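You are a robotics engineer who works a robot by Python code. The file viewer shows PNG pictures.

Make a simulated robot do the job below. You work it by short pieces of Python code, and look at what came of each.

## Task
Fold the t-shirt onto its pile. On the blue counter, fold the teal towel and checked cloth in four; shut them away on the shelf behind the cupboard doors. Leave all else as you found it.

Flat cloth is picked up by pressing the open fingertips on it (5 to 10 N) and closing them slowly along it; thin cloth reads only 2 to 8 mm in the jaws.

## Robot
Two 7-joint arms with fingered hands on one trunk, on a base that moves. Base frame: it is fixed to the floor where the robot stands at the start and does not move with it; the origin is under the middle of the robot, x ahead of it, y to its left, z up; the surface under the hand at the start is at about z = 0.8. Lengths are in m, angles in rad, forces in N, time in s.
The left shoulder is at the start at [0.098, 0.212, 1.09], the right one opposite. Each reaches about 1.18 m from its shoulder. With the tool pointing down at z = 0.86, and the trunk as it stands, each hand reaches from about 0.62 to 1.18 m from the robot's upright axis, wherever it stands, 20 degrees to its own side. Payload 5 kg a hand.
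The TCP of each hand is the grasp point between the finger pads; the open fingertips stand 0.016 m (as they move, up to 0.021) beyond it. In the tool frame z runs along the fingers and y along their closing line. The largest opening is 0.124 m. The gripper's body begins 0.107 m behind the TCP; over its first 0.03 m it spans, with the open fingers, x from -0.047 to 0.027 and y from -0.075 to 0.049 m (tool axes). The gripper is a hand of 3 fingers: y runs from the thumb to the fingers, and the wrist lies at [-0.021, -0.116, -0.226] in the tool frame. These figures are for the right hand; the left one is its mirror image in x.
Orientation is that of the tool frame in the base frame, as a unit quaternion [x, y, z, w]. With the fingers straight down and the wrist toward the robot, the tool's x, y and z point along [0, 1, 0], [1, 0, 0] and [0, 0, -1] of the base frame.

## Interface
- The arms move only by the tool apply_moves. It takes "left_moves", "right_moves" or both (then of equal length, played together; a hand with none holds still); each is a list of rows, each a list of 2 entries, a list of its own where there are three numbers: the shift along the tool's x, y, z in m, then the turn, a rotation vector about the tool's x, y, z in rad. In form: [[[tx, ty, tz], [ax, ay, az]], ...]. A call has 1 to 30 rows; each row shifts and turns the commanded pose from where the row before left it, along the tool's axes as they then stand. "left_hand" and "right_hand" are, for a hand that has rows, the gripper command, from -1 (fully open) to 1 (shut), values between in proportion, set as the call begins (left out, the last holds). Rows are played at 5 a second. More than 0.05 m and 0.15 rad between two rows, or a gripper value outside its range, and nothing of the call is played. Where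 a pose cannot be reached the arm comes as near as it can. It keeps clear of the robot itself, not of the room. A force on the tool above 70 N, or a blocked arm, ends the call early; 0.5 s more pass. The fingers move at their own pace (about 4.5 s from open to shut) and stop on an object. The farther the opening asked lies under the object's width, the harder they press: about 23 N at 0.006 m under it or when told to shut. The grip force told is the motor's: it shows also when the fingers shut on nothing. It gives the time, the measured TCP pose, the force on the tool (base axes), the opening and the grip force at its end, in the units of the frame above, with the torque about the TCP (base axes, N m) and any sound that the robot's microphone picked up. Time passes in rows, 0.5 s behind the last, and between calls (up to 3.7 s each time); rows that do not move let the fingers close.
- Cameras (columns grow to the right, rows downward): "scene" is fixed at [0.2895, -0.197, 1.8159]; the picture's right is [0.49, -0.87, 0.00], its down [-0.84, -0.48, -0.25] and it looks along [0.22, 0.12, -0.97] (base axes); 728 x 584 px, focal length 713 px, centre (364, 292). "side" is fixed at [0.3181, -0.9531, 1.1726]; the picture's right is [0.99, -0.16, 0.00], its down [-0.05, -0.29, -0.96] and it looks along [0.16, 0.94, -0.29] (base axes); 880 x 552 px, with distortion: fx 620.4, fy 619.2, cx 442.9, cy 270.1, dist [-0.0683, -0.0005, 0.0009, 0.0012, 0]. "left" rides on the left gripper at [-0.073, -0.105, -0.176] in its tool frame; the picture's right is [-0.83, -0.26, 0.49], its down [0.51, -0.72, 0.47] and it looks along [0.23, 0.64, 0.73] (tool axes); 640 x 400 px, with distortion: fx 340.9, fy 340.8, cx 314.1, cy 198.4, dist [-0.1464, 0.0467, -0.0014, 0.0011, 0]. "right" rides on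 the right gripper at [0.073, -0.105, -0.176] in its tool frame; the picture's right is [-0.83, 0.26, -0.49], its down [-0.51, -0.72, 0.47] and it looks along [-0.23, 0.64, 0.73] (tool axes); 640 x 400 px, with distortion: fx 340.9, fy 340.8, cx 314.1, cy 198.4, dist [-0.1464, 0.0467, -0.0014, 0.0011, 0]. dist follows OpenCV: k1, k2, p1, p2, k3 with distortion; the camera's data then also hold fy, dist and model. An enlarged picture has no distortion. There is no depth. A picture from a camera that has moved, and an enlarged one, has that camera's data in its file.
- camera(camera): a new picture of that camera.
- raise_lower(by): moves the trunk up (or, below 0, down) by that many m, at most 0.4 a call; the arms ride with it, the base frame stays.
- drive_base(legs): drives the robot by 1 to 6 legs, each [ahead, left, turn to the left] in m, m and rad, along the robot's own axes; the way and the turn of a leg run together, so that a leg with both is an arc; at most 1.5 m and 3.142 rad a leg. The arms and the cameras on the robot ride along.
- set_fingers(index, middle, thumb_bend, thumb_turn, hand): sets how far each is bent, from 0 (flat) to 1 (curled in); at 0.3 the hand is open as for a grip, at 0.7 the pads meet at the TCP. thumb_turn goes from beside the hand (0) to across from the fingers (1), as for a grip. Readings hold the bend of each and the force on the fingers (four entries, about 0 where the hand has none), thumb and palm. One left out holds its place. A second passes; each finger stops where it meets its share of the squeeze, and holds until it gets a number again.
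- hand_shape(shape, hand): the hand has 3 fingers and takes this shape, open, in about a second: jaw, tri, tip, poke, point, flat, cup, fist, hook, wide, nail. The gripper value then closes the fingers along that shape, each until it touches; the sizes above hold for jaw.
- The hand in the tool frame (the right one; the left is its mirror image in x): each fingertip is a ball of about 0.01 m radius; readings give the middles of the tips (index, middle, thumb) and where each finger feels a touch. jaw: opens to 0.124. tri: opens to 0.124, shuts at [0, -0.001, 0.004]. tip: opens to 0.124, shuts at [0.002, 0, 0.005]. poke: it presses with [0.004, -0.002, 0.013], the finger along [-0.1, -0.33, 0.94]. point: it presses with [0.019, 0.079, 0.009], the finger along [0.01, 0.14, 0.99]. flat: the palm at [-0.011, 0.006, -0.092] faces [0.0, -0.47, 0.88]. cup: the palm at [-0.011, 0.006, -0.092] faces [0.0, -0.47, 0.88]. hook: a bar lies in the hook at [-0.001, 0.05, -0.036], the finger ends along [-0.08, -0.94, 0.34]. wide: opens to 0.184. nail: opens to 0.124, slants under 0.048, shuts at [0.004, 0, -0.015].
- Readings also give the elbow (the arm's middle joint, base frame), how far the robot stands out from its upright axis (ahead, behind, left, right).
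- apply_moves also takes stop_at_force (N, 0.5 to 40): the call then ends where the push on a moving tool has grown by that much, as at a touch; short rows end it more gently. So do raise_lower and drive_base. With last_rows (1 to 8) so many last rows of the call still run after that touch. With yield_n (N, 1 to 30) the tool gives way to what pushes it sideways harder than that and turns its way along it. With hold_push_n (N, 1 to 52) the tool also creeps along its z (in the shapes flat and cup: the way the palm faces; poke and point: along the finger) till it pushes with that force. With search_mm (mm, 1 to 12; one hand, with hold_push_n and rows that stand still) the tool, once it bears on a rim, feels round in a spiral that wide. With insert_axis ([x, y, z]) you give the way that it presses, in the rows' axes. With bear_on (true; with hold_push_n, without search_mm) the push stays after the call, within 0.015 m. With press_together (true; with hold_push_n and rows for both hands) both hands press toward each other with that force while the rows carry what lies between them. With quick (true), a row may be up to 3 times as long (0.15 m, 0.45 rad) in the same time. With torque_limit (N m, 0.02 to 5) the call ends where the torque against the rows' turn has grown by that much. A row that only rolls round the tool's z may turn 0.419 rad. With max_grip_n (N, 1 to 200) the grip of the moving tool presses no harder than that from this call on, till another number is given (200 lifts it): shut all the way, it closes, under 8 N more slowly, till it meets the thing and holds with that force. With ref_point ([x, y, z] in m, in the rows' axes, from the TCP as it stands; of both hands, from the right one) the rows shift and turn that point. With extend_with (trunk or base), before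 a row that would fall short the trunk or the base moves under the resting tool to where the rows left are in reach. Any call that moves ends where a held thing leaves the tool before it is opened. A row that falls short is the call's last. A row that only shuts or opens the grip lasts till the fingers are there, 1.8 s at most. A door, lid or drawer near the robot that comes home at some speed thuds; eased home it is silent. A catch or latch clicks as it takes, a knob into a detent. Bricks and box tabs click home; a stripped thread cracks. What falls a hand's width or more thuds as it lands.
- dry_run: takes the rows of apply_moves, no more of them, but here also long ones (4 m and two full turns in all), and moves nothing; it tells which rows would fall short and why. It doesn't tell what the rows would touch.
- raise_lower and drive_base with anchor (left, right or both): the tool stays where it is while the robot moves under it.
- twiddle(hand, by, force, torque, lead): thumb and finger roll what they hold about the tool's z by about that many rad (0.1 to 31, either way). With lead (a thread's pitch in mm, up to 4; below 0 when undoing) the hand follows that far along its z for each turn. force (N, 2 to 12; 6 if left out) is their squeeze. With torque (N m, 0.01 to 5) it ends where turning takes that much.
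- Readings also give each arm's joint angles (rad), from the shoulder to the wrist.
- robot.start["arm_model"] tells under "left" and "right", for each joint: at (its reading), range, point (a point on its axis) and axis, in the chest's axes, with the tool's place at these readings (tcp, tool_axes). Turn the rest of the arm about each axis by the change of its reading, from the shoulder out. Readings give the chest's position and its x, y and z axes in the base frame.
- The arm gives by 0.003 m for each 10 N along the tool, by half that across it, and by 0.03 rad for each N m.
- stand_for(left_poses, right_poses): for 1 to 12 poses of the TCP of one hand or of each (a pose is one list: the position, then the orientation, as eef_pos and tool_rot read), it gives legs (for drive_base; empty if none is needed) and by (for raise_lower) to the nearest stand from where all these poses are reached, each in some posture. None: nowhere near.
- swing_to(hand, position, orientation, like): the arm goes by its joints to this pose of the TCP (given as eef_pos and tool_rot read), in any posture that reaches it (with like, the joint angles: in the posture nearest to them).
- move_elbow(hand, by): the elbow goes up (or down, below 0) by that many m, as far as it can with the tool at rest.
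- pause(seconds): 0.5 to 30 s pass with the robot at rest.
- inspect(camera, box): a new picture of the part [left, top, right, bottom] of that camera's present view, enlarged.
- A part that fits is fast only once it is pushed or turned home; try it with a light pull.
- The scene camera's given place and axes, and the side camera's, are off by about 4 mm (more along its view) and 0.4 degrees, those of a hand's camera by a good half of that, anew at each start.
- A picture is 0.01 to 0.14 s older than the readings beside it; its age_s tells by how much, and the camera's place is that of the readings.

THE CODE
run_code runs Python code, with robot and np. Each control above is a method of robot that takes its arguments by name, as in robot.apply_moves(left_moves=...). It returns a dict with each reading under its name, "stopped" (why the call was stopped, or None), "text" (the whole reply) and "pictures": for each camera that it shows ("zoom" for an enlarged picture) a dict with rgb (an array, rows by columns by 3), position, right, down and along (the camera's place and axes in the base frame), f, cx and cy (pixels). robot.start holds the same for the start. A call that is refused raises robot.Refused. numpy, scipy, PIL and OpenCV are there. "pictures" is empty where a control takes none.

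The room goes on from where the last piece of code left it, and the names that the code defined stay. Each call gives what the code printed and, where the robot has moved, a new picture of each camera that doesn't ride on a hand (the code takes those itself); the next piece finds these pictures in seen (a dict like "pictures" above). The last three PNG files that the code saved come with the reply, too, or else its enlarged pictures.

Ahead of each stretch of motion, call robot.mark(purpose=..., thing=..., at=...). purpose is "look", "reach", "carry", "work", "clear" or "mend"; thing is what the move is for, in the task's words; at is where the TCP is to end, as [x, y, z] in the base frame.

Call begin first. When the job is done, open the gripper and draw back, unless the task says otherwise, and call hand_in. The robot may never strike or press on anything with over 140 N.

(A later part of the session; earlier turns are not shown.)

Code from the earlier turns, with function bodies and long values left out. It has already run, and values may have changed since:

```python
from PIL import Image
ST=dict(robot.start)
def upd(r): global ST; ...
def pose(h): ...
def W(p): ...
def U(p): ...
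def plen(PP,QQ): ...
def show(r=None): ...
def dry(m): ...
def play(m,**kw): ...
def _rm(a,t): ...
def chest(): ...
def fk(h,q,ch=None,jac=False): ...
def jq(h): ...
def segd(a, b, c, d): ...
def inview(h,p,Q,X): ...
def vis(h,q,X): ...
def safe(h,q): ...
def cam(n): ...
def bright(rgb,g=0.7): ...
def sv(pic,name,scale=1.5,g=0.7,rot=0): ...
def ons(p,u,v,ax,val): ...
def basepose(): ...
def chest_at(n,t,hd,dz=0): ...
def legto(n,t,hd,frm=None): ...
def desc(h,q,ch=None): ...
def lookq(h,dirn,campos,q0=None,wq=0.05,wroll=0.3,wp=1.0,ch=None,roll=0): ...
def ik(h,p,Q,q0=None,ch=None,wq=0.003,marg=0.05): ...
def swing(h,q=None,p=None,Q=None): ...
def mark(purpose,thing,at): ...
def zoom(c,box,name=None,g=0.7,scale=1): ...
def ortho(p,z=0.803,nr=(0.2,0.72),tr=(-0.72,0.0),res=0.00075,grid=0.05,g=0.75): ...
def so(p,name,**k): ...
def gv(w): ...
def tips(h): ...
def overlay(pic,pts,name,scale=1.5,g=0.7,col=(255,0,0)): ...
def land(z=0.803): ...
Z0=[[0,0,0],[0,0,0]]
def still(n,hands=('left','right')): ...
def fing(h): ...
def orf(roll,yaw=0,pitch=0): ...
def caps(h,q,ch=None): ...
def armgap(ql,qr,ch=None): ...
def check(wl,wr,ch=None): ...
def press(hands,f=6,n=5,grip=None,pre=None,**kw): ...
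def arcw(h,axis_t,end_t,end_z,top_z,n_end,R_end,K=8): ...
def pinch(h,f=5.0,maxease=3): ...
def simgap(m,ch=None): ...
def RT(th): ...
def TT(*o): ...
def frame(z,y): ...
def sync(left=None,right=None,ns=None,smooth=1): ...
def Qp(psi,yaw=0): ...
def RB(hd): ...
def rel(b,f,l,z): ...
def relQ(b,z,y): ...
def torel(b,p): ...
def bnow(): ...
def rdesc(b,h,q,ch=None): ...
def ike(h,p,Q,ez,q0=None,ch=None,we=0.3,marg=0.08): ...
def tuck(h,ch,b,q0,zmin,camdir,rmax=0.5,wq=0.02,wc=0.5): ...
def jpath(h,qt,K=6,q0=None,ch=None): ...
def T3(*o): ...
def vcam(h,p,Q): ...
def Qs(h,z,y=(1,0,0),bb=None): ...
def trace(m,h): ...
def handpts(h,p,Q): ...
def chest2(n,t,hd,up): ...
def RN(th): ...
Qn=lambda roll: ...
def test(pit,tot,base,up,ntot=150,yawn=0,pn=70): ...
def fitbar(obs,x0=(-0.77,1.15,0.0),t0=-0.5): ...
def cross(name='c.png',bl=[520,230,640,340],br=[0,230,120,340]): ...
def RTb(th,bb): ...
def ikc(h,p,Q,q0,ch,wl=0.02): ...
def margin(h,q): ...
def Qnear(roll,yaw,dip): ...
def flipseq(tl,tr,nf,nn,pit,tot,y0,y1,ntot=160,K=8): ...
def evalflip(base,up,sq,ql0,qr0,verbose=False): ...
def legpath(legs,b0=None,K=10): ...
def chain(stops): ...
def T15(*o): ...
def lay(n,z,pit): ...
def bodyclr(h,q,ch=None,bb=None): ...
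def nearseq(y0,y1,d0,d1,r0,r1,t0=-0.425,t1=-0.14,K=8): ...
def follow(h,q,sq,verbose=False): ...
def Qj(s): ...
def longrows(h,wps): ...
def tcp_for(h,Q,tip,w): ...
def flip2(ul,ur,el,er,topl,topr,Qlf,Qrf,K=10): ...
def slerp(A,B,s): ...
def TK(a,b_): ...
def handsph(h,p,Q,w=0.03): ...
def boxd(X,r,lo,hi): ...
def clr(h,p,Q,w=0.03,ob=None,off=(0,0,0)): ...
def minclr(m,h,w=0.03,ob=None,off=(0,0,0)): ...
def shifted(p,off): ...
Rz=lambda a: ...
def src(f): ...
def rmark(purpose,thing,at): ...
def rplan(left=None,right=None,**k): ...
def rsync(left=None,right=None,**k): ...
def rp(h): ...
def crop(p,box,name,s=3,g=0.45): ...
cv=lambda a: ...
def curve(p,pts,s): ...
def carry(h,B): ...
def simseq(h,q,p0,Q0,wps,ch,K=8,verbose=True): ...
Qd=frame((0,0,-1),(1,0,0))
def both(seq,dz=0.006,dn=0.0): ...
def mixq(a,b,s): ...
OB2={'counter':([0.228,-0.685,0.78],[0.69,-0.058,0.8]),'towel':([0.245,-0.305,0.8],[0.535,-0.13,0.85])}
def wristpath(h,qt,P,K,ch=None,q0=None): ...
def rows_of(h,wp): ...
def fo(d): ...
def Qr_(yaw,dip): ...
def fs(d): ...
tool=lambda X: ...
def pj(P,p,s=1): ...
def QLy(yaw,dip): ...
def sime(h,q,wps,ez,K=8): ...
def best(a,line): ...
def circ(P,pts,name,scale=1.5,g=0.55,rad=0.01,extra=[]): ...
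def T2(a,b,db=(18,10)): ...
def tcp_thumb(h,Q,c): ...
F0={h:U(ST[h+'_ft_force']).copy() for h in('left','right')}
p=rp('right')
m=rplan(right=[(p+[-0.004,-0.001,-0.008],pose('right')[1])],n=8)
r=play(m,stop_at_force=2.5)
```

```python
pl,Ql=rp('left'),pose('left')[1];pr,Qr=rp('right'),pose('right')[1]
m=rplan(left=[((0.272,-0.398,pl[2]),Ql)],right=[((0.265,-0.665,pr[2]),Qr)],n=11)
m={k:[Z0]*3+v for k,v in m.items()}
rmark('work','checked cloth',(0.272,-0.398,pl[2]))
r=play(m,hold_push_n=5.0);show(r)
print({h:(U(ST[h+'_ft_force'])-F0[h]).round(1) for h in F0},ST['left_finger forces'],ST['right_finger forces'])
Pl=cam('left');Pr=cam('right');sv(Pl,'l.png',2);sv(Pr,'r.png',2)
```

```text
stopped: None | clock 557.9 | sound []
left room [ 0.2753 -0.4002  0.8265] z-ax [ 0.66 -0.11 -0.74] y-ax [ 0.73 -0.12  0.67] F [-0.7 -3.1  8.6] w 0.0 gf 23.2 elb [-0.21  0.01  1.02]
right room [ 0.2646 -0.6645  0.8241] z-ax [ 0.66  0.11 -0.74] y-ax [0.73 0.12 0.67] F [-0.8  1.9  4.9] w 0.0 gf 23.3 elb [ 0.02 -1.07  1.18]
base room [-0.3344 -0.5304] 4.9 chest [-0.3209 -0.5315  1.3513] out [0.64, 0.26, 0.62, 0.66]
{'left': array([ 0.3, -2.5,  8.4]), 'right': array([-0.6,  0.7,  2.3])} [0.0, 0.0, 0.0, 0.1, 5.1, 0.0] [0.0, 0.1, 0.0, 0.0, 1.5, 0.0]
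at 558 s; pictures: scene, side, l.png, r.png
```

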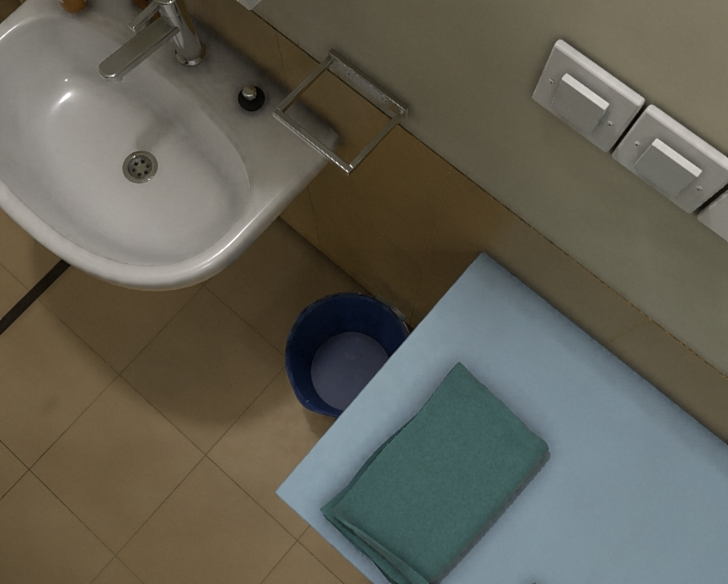

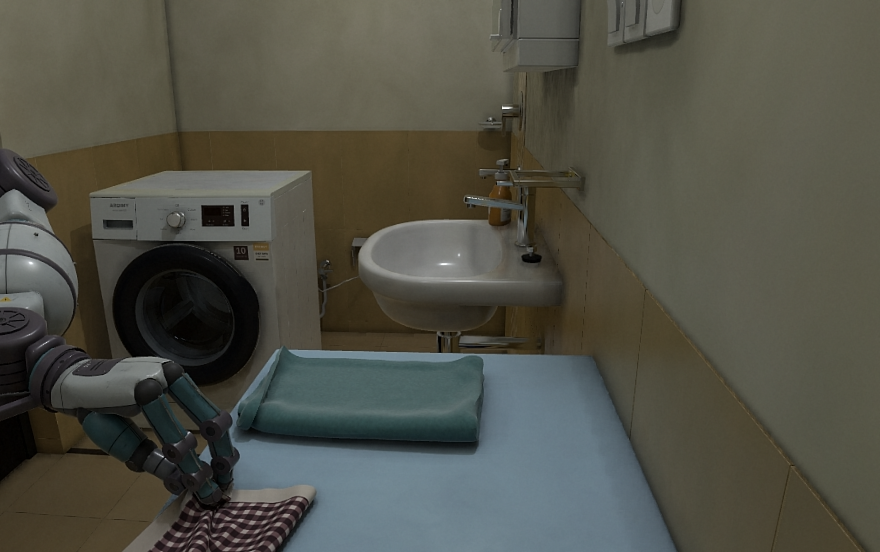

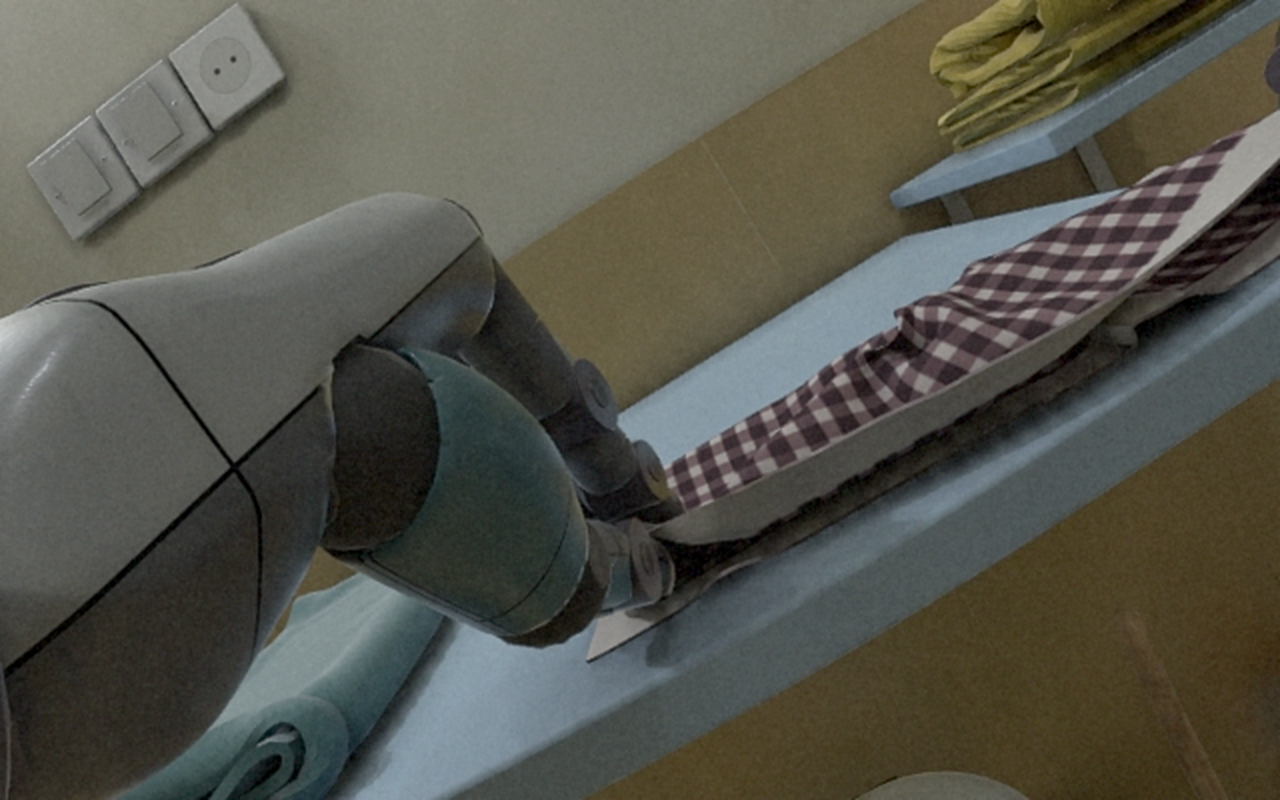

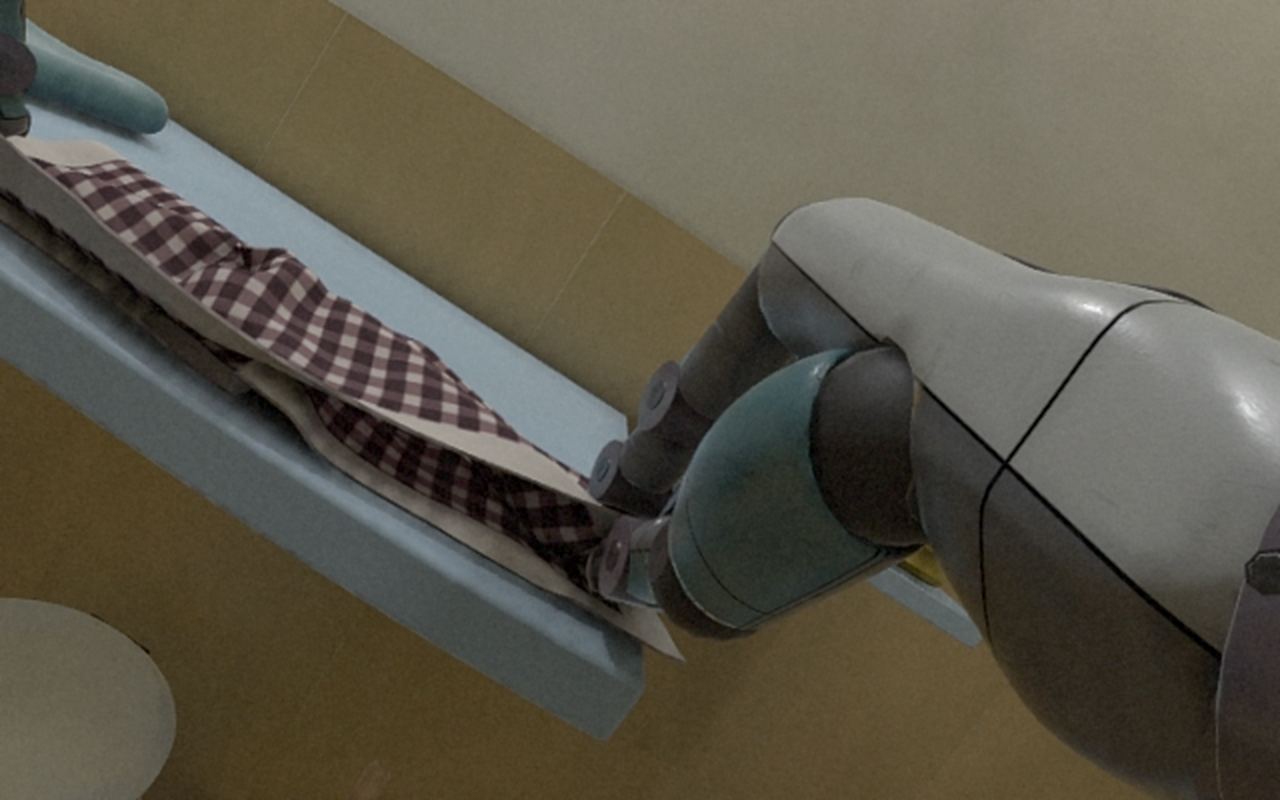

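```python
print('L',ons(Pl,587/2,661/2,2,0.806),'A',ons(Pr,685/2,662/2,2,0.806),ons(Pr,685/2,662/2,2,0.803),'corner',ons(Pr,643/2,690/2,2,0.804))
zr=zoom('right',[40,100,240,260],'zr.png',0.45,2);zl=zoom('left',[440,100,640,240],'zl.png',0.45,2)
zd=zoom('side',[110,440,340,552],'zd.png',0.55,1.5)
```

```text
L [ 0.2579 -0.3728  0.806 ] A [ 0.2416 -0.6933  0.806 ] [ 0.2487 -0.696   0.803 ] corner [ 0.217  -0.6792  0.804 ]
at 562 s; pictures: zr.png, zl.png, zd.png
```

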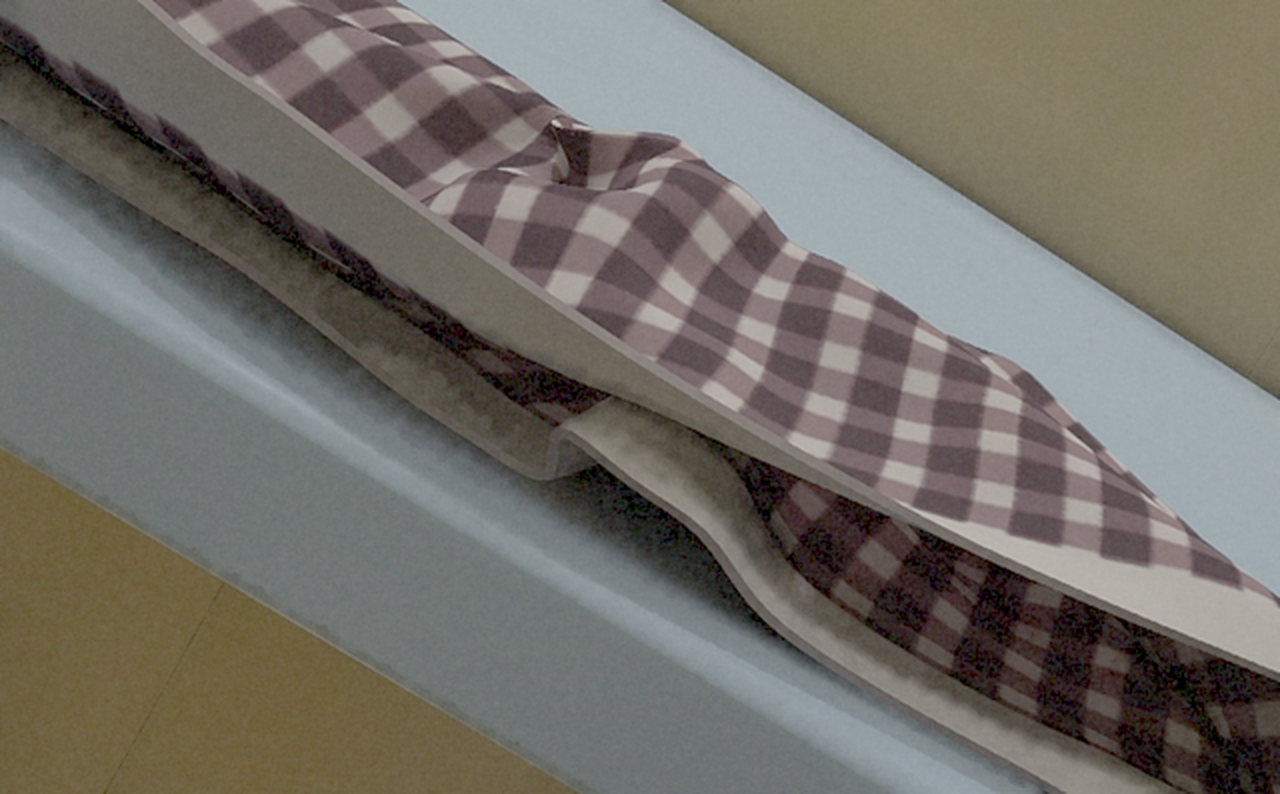

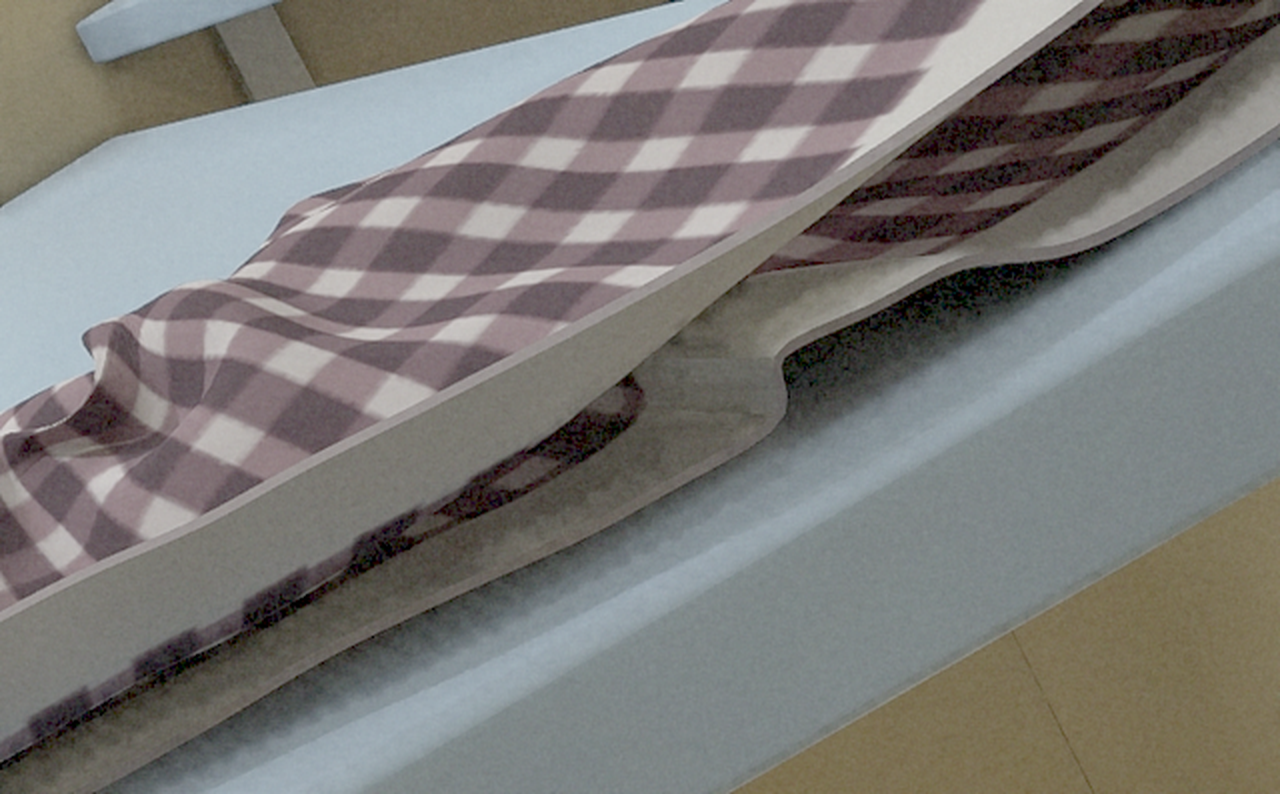

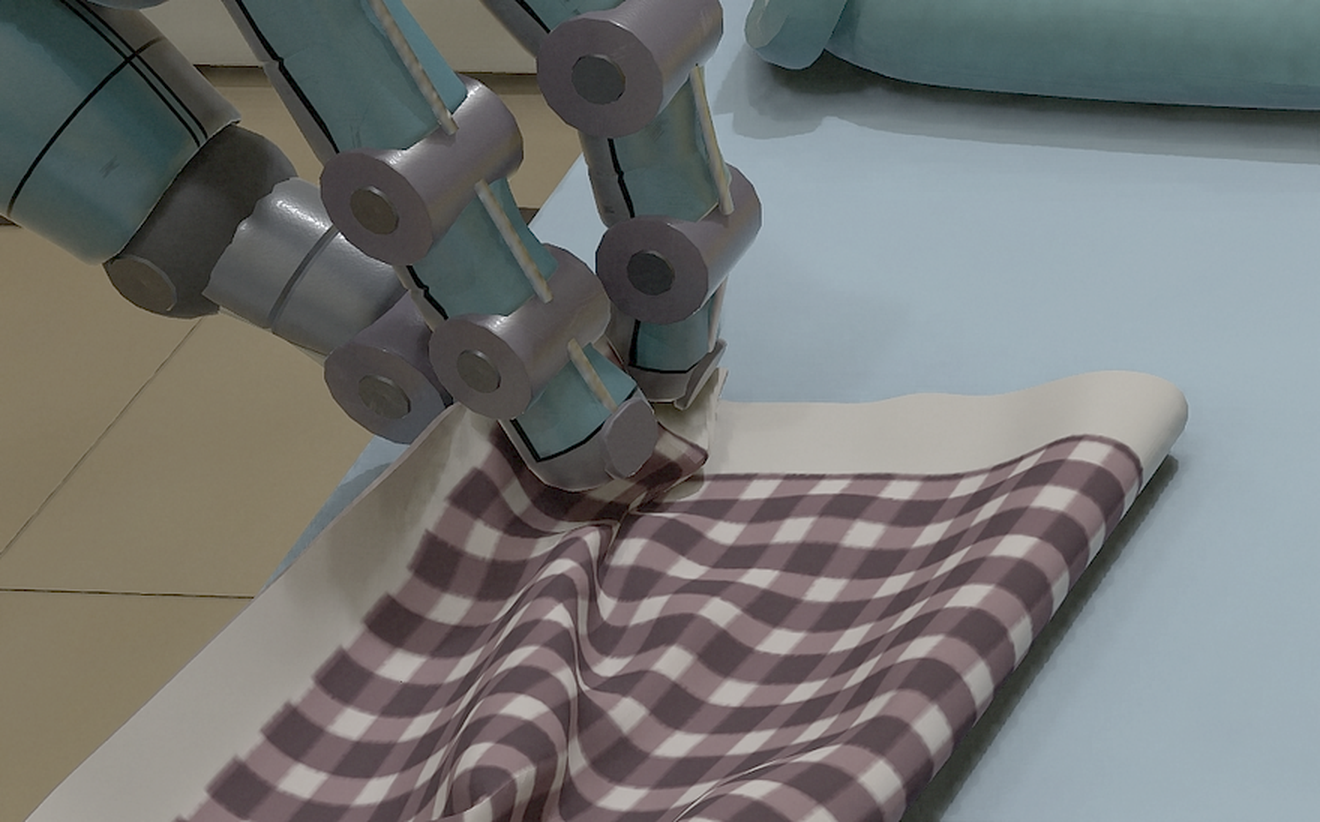

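```python
pl,Ql=rp('left'),pose('left')[1];pr,Qr=rp('right'),pose('right')[1]
rmark('work','checked cloth',pl+[-0.011,0.004,0.005])
m=rsync(left=[(pl+[0,0,0.003],Ql),(pl+[-0.011,0.005,0.005],Ql)],right=[(pr+[0,0,0.003],Qr),(pr+[-0.007,-0.004,0.005],Qr)],ns=[1,2],smooth=0)
r=play(m)
pl,pr=rp('left'),rp('right')
Lw=[(pl+[0,0,0.008],Ql),(pl+[-0.035,0.005,0.012],Ql),((0.19,-0.37,0.89),Rz(-12)*RT(-30)*Qd)]
Rw=[(pr+[0,0,0.008],Qr),(pr+[-0.035,-0.005,0.012],Qr),((0.20,-0.70,0.885),Rz(25)*RT(-35)*Qd)]
m=rsync(left=Lw,right=Rw,ns=[4,3,4],smooth=1)
rmark('clear','checked cloth',Lw[-1][0])
r=play(m,left_hand=gv(0.024),right_hand=gv(0.024));show(r)
Pl=cam('left');Pr=cam('right');sv(Pl,'l.png',2);sv(Pr,'r.png',2)
a=ortho(Pl,z=0.808,nr=(0.18,0.45),tr=(-0.75,-0.33),res=0.0005);b=ortho(Pr,z=0.808,nr=(0.18,0.45),tr=(-0.75,-0.33),res=0.0005)
Image.fromarray(np.vstack([a,b])).save('o.png')
```

```text
stopped: None | clock 566.9 | sound []
left room [ 0.1887 -0.3699  0.8907] z-ax [ 0.49 -0.11 -0.87] y-ax [ 0.85 -0.18  0.5 ] F [-0.5 -0.  -0.3] w 0.0252 gf 0.0 elb [-0.22  0.08  1.1 ]
right room [ 0.1996 -0.7003  0.8852] z-ax [ 0.52  0.24 -0.82] y-ax [0.74 0.35 0.57] F [-0.2  0.6  2.5] w 0.0251 gf 0.0 elb [-0.08 -1.17  1.26]
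base room [-0.3344 -0.5304] 4.9 chest [-0.3195 -0.531   1.3506] out [0.58, 0.26, 0.68, 0.74]
at 567 s; pictures: scene, side, l.png, r.png, o.png
```

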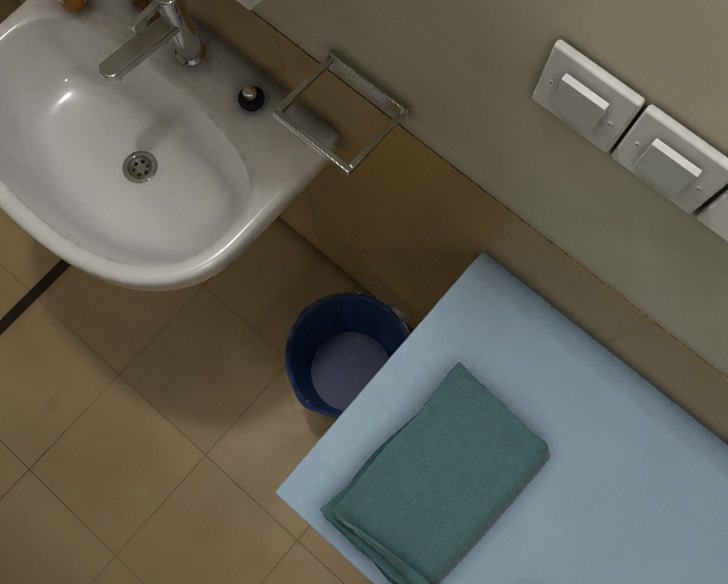

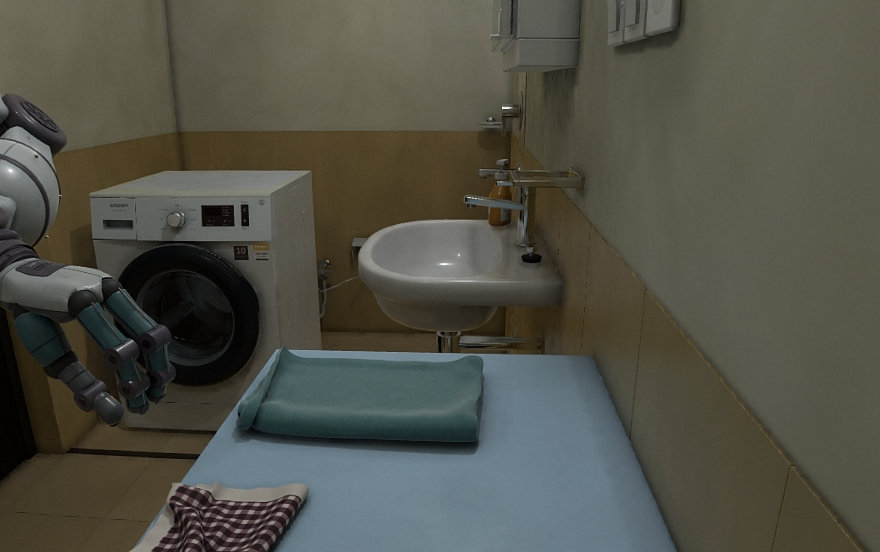

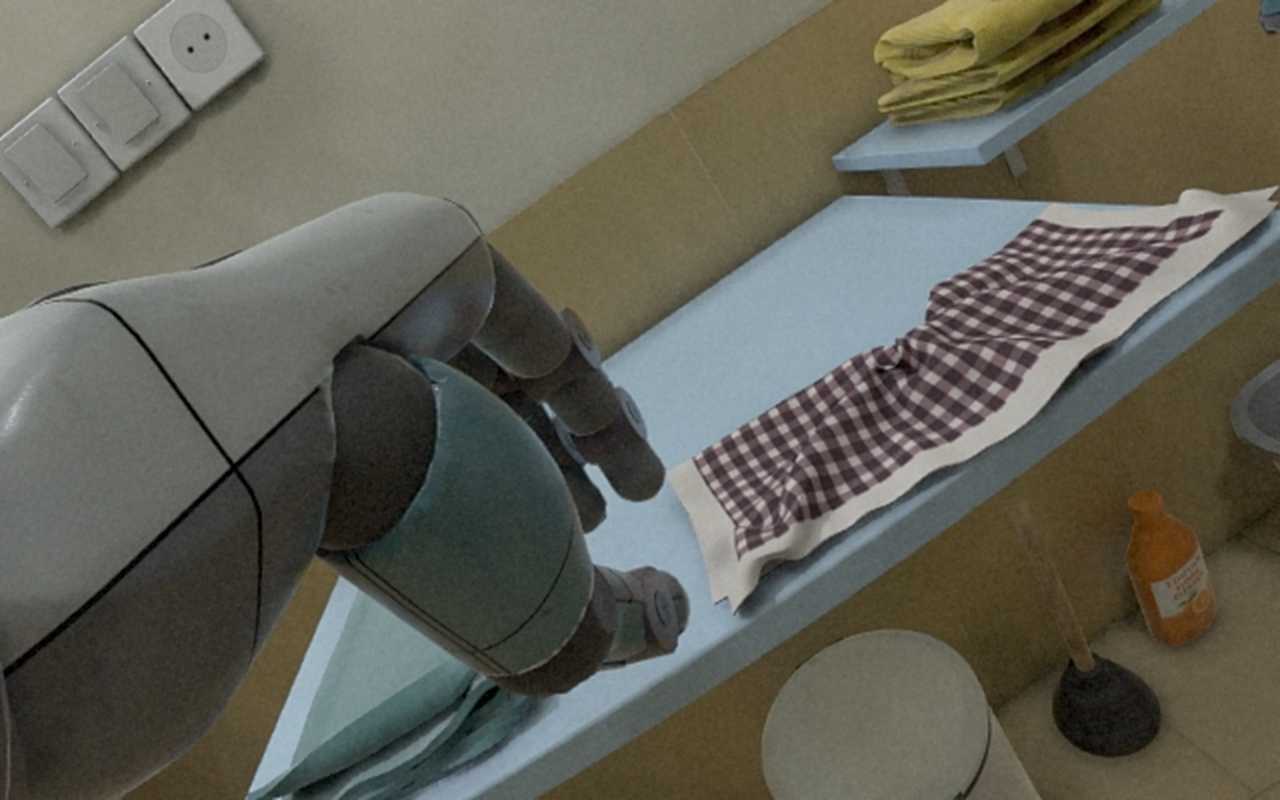

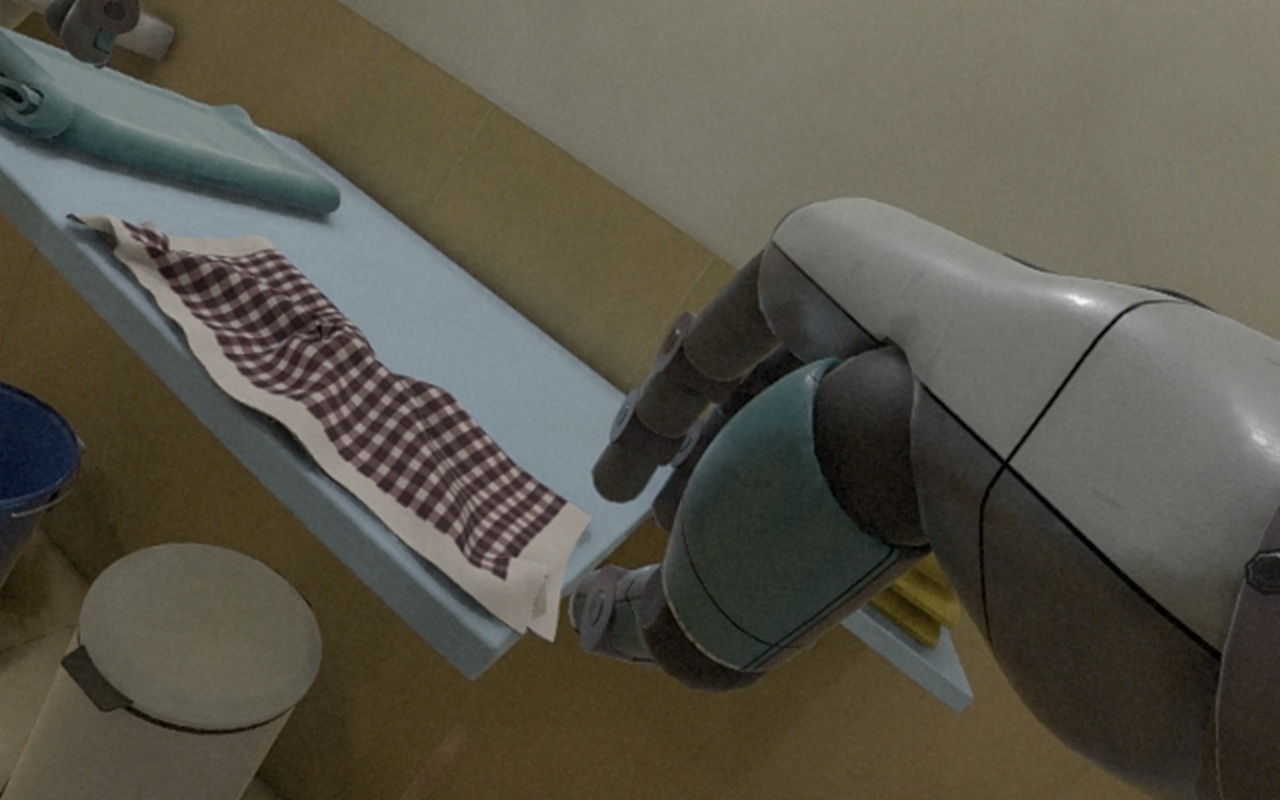

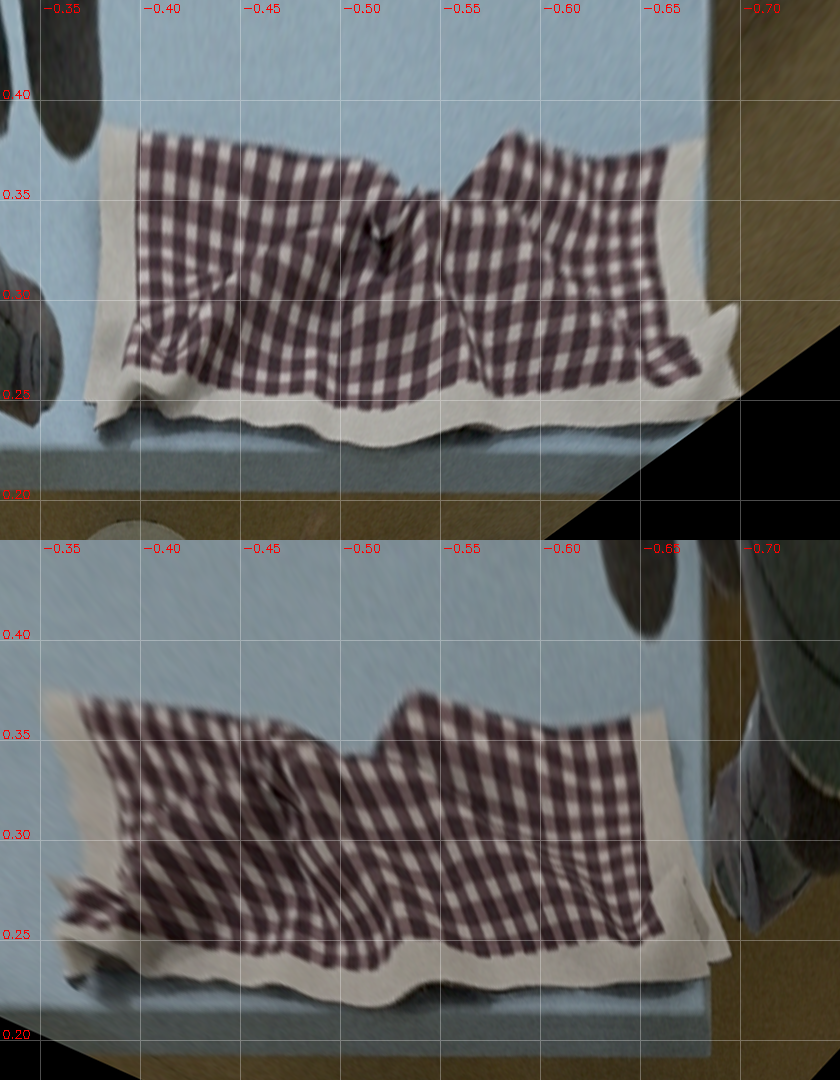

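```python
print('counter corner top',ons(Pr,487/2,662/2,2,0.805),'right edge',ons(Pr,565/2,590/2,2,0.805),ons(Pr,620/2,541/2,2,0.805))
print('far right',TT((Pl,1048/2,205/2),(Pr,591/2,518/2)),'near right top',ons(Pr,523/2,634/2,2,0.812),'bottom',ons(Pr,554/2,641/2,2,0.807))
print('mid right',[ons(Pr,u/2,v/2,2,0.811).round(3) for u,v in ((572,550),(562,580),(558,610))])
print('far left',TT((Pl,668/2,472/2),(Pr,268/2,237/2)),'near left',TT((Pl,734/2,614/2),(Pr,68/2,216/2)))
print(src(clr));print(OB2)
ch=chest();qr=jq('right')
QG=Qnear(0,75,25)
for ez in (1.05,1.15,1.25):
    print(ez);sime('right',qr,[((0.24,-0.76,0.83),mixq(pose('right')[1],QG,0.6)),((0.295,-0.73,0.80),QG),((0.30,-0.655,0.792),QG),((0.30,-0.70,0.81),QG),((0.30,-0.62,0.915),RN(-45)*QG),((0.30,-0.49,0.89),RN(-95)*QG),((0.30,-0.44,0.845),RN(-115)*QG)],ez)
```

```text
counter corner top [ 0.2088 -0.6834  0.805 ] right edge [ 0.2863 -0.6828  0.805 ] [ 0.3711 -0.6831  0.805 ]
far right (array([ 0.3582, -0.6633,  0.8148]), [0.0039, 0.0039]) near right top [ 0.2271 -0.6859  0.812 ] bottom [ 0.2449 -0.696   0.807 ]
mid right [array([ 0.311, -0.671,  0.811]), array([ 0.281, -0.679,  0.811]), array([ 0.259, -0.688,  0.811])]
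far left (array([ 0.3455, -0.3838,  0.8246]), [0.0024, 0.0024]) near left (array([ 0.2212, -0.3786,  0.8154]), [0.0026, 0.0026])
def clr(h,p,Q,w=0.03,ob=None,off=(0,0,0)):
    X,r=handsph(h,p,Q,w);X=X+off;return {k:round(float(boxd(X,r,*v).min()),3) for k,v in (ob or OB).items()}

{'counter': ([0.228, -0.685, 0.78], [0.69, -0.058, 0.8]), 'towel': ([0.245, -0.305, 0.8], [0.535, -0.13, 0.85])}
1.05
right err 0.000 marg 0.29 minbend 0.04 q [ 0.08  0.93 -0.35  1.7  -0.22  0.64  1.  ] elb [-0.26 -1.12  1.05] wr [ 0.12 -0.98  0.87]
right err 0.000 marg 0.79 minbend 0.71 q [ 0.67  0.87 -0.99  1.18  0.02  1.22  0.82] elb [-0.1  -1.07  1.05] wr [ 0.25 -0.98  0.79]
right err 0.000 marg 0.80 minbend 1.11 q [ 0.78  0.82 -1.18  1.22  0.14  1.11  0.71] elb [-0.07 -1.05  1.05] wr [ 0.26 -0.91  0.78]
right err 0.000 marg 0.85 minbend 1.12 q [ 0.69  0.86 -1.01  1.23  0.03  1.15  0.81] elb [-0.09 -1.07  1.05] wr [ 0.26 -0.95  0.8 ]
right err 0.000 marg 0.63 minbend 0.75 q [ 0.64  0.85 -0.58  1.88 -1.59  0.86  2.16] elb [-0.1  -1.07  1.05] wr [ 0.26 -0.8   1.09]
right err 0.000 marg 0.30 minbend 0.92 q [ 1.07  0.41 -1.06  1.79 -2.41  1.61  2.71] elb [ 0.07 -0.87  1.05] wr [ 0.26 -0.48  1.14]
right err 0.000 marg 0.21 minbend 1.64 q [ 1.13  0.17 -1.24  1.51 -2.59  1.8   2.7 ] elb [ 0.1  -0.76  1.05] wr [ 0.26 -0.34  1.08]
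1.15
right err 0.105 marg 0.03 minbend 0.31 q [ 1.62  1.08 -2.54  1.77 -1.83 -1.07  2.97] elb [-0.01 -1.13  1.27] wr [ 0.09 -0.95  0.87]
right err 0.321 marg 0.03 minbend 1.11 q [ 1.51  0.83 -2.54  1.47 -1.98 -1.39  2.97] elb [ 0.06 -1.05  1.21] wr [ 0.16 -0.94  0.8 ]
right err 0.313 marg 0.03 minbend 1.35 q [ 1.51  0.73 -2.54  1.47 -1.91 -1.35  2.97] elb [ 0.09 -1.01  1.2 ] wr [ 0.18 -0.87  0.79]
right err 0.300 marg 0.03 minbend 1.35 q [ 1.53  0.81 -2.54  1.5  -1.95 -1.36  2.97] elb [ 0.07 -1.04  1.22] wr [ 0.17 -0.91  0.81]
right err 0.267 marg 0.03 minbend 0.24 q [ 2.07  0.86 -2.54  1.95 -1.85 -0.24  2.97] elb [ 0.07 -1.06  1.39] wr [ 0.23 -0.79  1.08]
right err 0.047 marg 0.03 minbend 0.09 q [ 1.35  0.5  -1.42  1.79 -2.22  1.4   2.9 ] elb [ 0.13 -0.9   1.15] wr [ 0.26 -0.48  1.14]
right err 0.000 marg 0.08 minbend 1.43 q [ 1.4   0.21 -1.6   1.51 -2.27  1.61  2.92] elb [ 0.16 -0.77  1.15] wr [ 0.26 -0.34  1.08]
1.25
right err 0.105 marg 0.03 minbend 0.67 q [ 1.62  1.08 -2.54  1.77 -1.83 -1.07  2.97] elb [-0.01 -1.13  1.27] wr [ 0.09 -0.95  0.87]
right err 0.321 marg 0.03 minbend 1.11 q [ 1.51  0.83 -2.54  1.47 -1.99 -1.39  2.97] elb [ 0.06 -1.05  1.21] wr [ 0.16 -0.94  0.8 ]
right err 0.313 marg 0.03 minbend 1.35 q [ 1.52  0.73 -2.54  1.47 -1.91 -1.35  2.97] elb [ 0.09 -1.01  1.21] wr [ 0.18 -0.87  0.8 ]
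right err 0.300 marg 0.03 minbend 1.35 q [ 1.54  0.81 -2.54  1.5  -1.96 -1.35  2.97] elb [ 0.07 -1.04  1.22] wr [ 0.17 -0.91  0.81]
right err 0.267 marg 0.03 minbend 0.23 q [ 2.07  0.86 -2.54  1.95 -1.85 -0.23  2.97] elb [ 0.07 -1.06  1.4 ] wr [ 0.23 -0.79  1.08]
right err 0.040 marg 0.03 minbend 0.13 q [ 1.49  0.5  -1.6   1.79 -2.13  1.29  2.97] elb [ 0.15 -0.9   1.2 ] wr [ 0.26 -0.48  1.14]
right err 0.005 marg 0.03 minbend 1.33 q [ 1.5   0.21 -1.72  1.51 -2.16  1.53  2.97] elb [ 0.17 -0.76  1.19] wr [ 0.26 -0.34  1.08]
at 567 s; pictures: none, as the robot has not moved
```

```python
print(qr.round(2))
QG=Qnear(0,78,25)
Ppre=np.array((0.298,-0.74,0.797))
qt,e=ike('right',W(Ppre),QG,1.08,np.array([0.67,0.87,-0.99,1.18,0.02,1.22,0.82]),ch);print(qt.round(2),e)
K=14
wp=wristpath('right',qt,[(0.235,-0.745,0.855),(0.275,-0.76,0.812),Ppre],K,ch)
for i,(p,Q,q,pts) in enumerate(wp):
    print(i,U(p).round(3),'z',U(Q.apply([0,0,1])).round(2),'y',U(Q.apply([0,1,0])).round(2),q.round(2),'elb',U(pts[3]).round(2),'wr',U(pts[5]).round(2))
m={'right_moves':rows_of('right',wp)};print(max(np.linalg.norm(x[1]) for x in m['right_moves']))
r=robot.dry_run(**m);print(r['text'][:300])
OB3={'counter':([0.215,-0.684,0.783],[0.69,-0.058,0.803]),'pshelf':([0.44,-0.93,0.80],[0.69,-0.68,0.94])}
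print(minclr(m,'right',0.06,OB3))
m2=rplan(right=[((0.245,-0.755,0.845),mixq(pose('right')[1],QG,0.55)),(Ppre+[-0.005,-0.015,0.003],QG),(Ppre,QG)],step=0.03,smooth=0.02)
r=robot.dry_run(**m2);print(len(m2['right_moves']),r['text'][:300]);print(minclr(m2,'right',0.06,OB3))
```

```text
[ 1.41  1.25 -2.1   2.28 -0.82 -0.89  2.03]
[ 0.85  0.89 -1.29  1.1   0.18  1.31  0.74] 6.801710177520473e-06
0 [ 0.207 -0.71   0.879] z [ 0.46  0.23 -0.86] y [0.74 0.43 0.51] [ 1.41  1.28 -2.05  2.25 -0.75 -0.73  1.94] elb [-0.1  -1.17  1.26] wr [ 0.03 -0.83  1.01]
1 [ 0.215 -0.719  0.872] z [ 0.41  0.22 -0.88] y [0.72 0.52 0.46] [ 1.4   1.3  -1.99  2.21 -0.68 -0.57  1.84] elb [-0.1  -1.18  1.27] wr [ 0.05 -0.85  1.02]
2 [ 0.222 -0.729  0.866] z [ 0.36  0.22 -0.91] y [0.69 0.59 0.42] [ 1.39  1.32 -1.93  2.16 -0.61 -0.42  1.75] elb [-0.11 -1.18  1.27] wr [ 0.07 -0.86  1.02]
3 [ 0.23  -0.739  0.859] z [ 0.31  0.23 -0.92] y [0.65 0.66 0.38] [ 1.37  1.33 -1.87  2.11 -0.53 -0.26  1.66] elb [-0.11 -1.18  1.27] wr [ 0.1  -0.88  1.02]
4 [ 0.238 -0.746  0.852] z [ 0.26  0.25 -0.93] y [0.59 0.72 0.36] [ 1.34  1.32 -1.81  2.04 -0.46 -0.1   1.57] elb [-0.11 -1.18  1.27] wr [ 0.13 -0.9   1.02]
5 [ 0.246 -0.749  0.843] z [ 0.22  0.29 -0.93] y [0.53 0.76 0.36] [ 1.31  1.3  -1.75  1.95 -0.39  0.05  1.48] elb [-0.1  -1.18  1.26] wr [ 0.15 -0.91  1.01]
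6 [ 0.255 -0.753  0.834] z [ 0.17  0.33 -0.93] y [0.47 0.8  0.38] [ 1.26  1.27 -1.7   1.86 -0.32  0.21  1.39] elb [-0.1  -1.17  1.25] wr [ 0.18 -0.93  1.  ]
7 [ 0.264 -0.756  0.824] z [ 0.14  0.39 -0.91] y [0.41 0.81 0.41] [ 1.21  1.23 -1.64  1.76 -0.25  0.37  1.29] elb [-0.09 -1.16  1.23] wr [ 0.2  -0.95  0.98]
8 [ 0.272 -0.759  0.815] z [ 0.11  0.46 -0.88] y [0.36 0.81 0.47] [ 1.15  1.19 -1.58  1.65 -0.18  0.53  1.2 ] elb [-0.08 -1.16  1.22] wr [ 0.23 -0.96  0.96]
9 [ 0.278 -0.757  0.81 ] z [ 0.09  0.55 -0.83] y [0.3  0.78 0.55] [ 1.1   1.15 -1.52  1.55 -0.1   0.68  1.11] elb [-0.07 -1.14  1.19] wr [ 0.24 -0.98  0.93]
10 [ 0.283 -0.753  0.807] z [ 0.09  0.64 -0.76] y [0.25 0.73 0.64] [ 1.04  1.1  -1.46  1.44 -0.03  0.84  1.02] elb [-0.07 -1.13  1.17] wr [ 0.25 -0.99  0.9 ]
11 [ 0.288 -0.749  0.803] z [ 0.1   0.73 -0.67] y [0.2  0.65 0.74] [ 0.97  1.04 -1.4   1.33  0.04  1.    0.93] elb [-0.06 -1.12  1.14] wr [ 0.26 -0.99  0.87]
12 [ 0.293 -0.744  0.8  ] z [ 0.14  0.82 -0.56] y [0.15 0.54 0.83] [ 0.91  0.97 -1.34  1.22  0.11  1.15  0.84] elb [-0.06 -1.1   1.11] wr [ 0.27 -1.    0.83]
13 [ 0.298 -0.74   0.797] z [ 0.19  0.89 -0.42] y [0.09 0.41 0.91] [ 0.85  0.89 -1.29  1.1   0.18  1.31  0.74] elb [-0.06 -1.07  1.08] wr [ 0.27 -0.99  0.79]
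0.16464596527660075
every row is in reach
right fingertips at the last pose, as now bent (base frame): [[0.143, -0.768, 0.815], [0.165, -0.779, 0.815], [0.143, -0.79, 0.775]]
{'counter': 0.032, 'pshelf': 0.111}
15 every row is in reach
right fingertips at the last pose, as now bent (base frame): [[0.142, -0.768, 0.815], [0.165, -0.779, 0.815], [0.142, -0.79, 0.775]]
{'counter': 0.033, 'pshelf': 0.111}
at 567 s; pictures: scene, side
```

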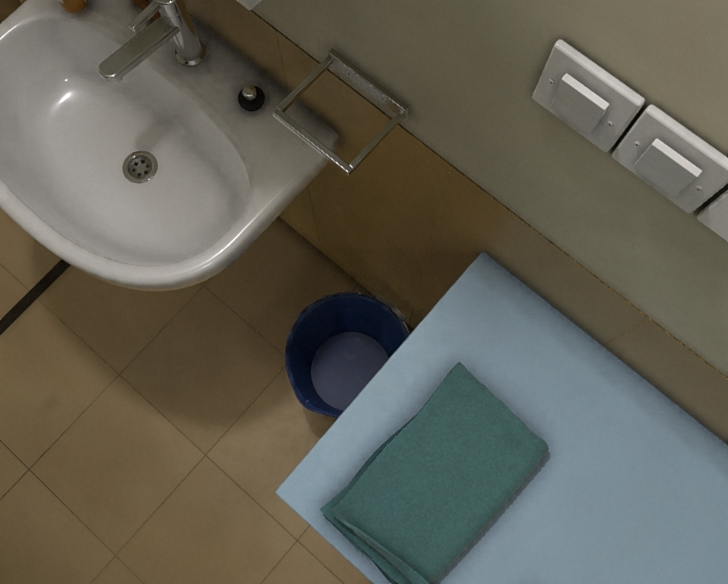

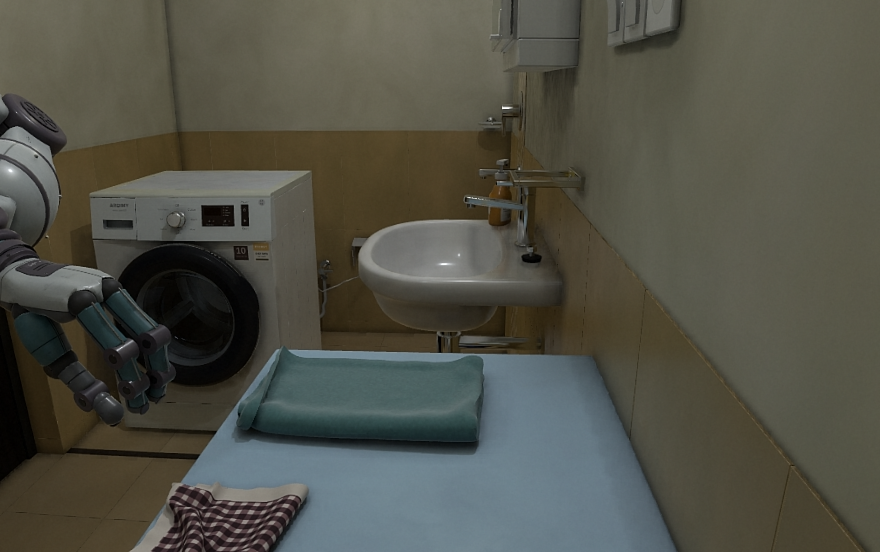

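```python
wp=wristpath('right',qt,[(0.235,-0.745,0.855),(0.275,-0.76,0.812),Ppre],17,ch)
m={'right_moves':rows_of('right',wp)}
rmark('reach','checked cloth',Ppre)
r=play(m,right_hand=gv(0.06));show(r);print(jq('right').round(2))
Pl=cam('left');Pr=cam('right');sv(Pl,'l.png',2);sv(Pr,'r.png',2)
```

```text
stopped: None | clock 571.3 | sound []
left room [ 0.1897 -0.3695  0.891 ] z-ax [ 0.49 -0.11 -0.87] y-ax [ 0.85 -0.18  0.5 ] F [-0.7 -0.  -0.2] w 0.0252 gf 0.2 elb [-0.22  0.08  1.1 ]
right room [ 0.2982 -0.7402  0.7976] z-ax [ 0.19  0.89 -0.42] y-ax [0.09 0.41 0.91] F [2.2 0.3 3.4] w 0.0584 gf 0.1 elb [-0.11 -1.05  1.02]
base room [-0.3344 -0.5304] 4.9 chest [-0.319  -0.5308  1.3506] out [0.64, 0.26, 0.68, 0.64]
[ 0.6   0.78 -0.75  1.1  -0.21  1.32  0.97]
at 571 s; pictures: scene, side, l.png, r.png
```

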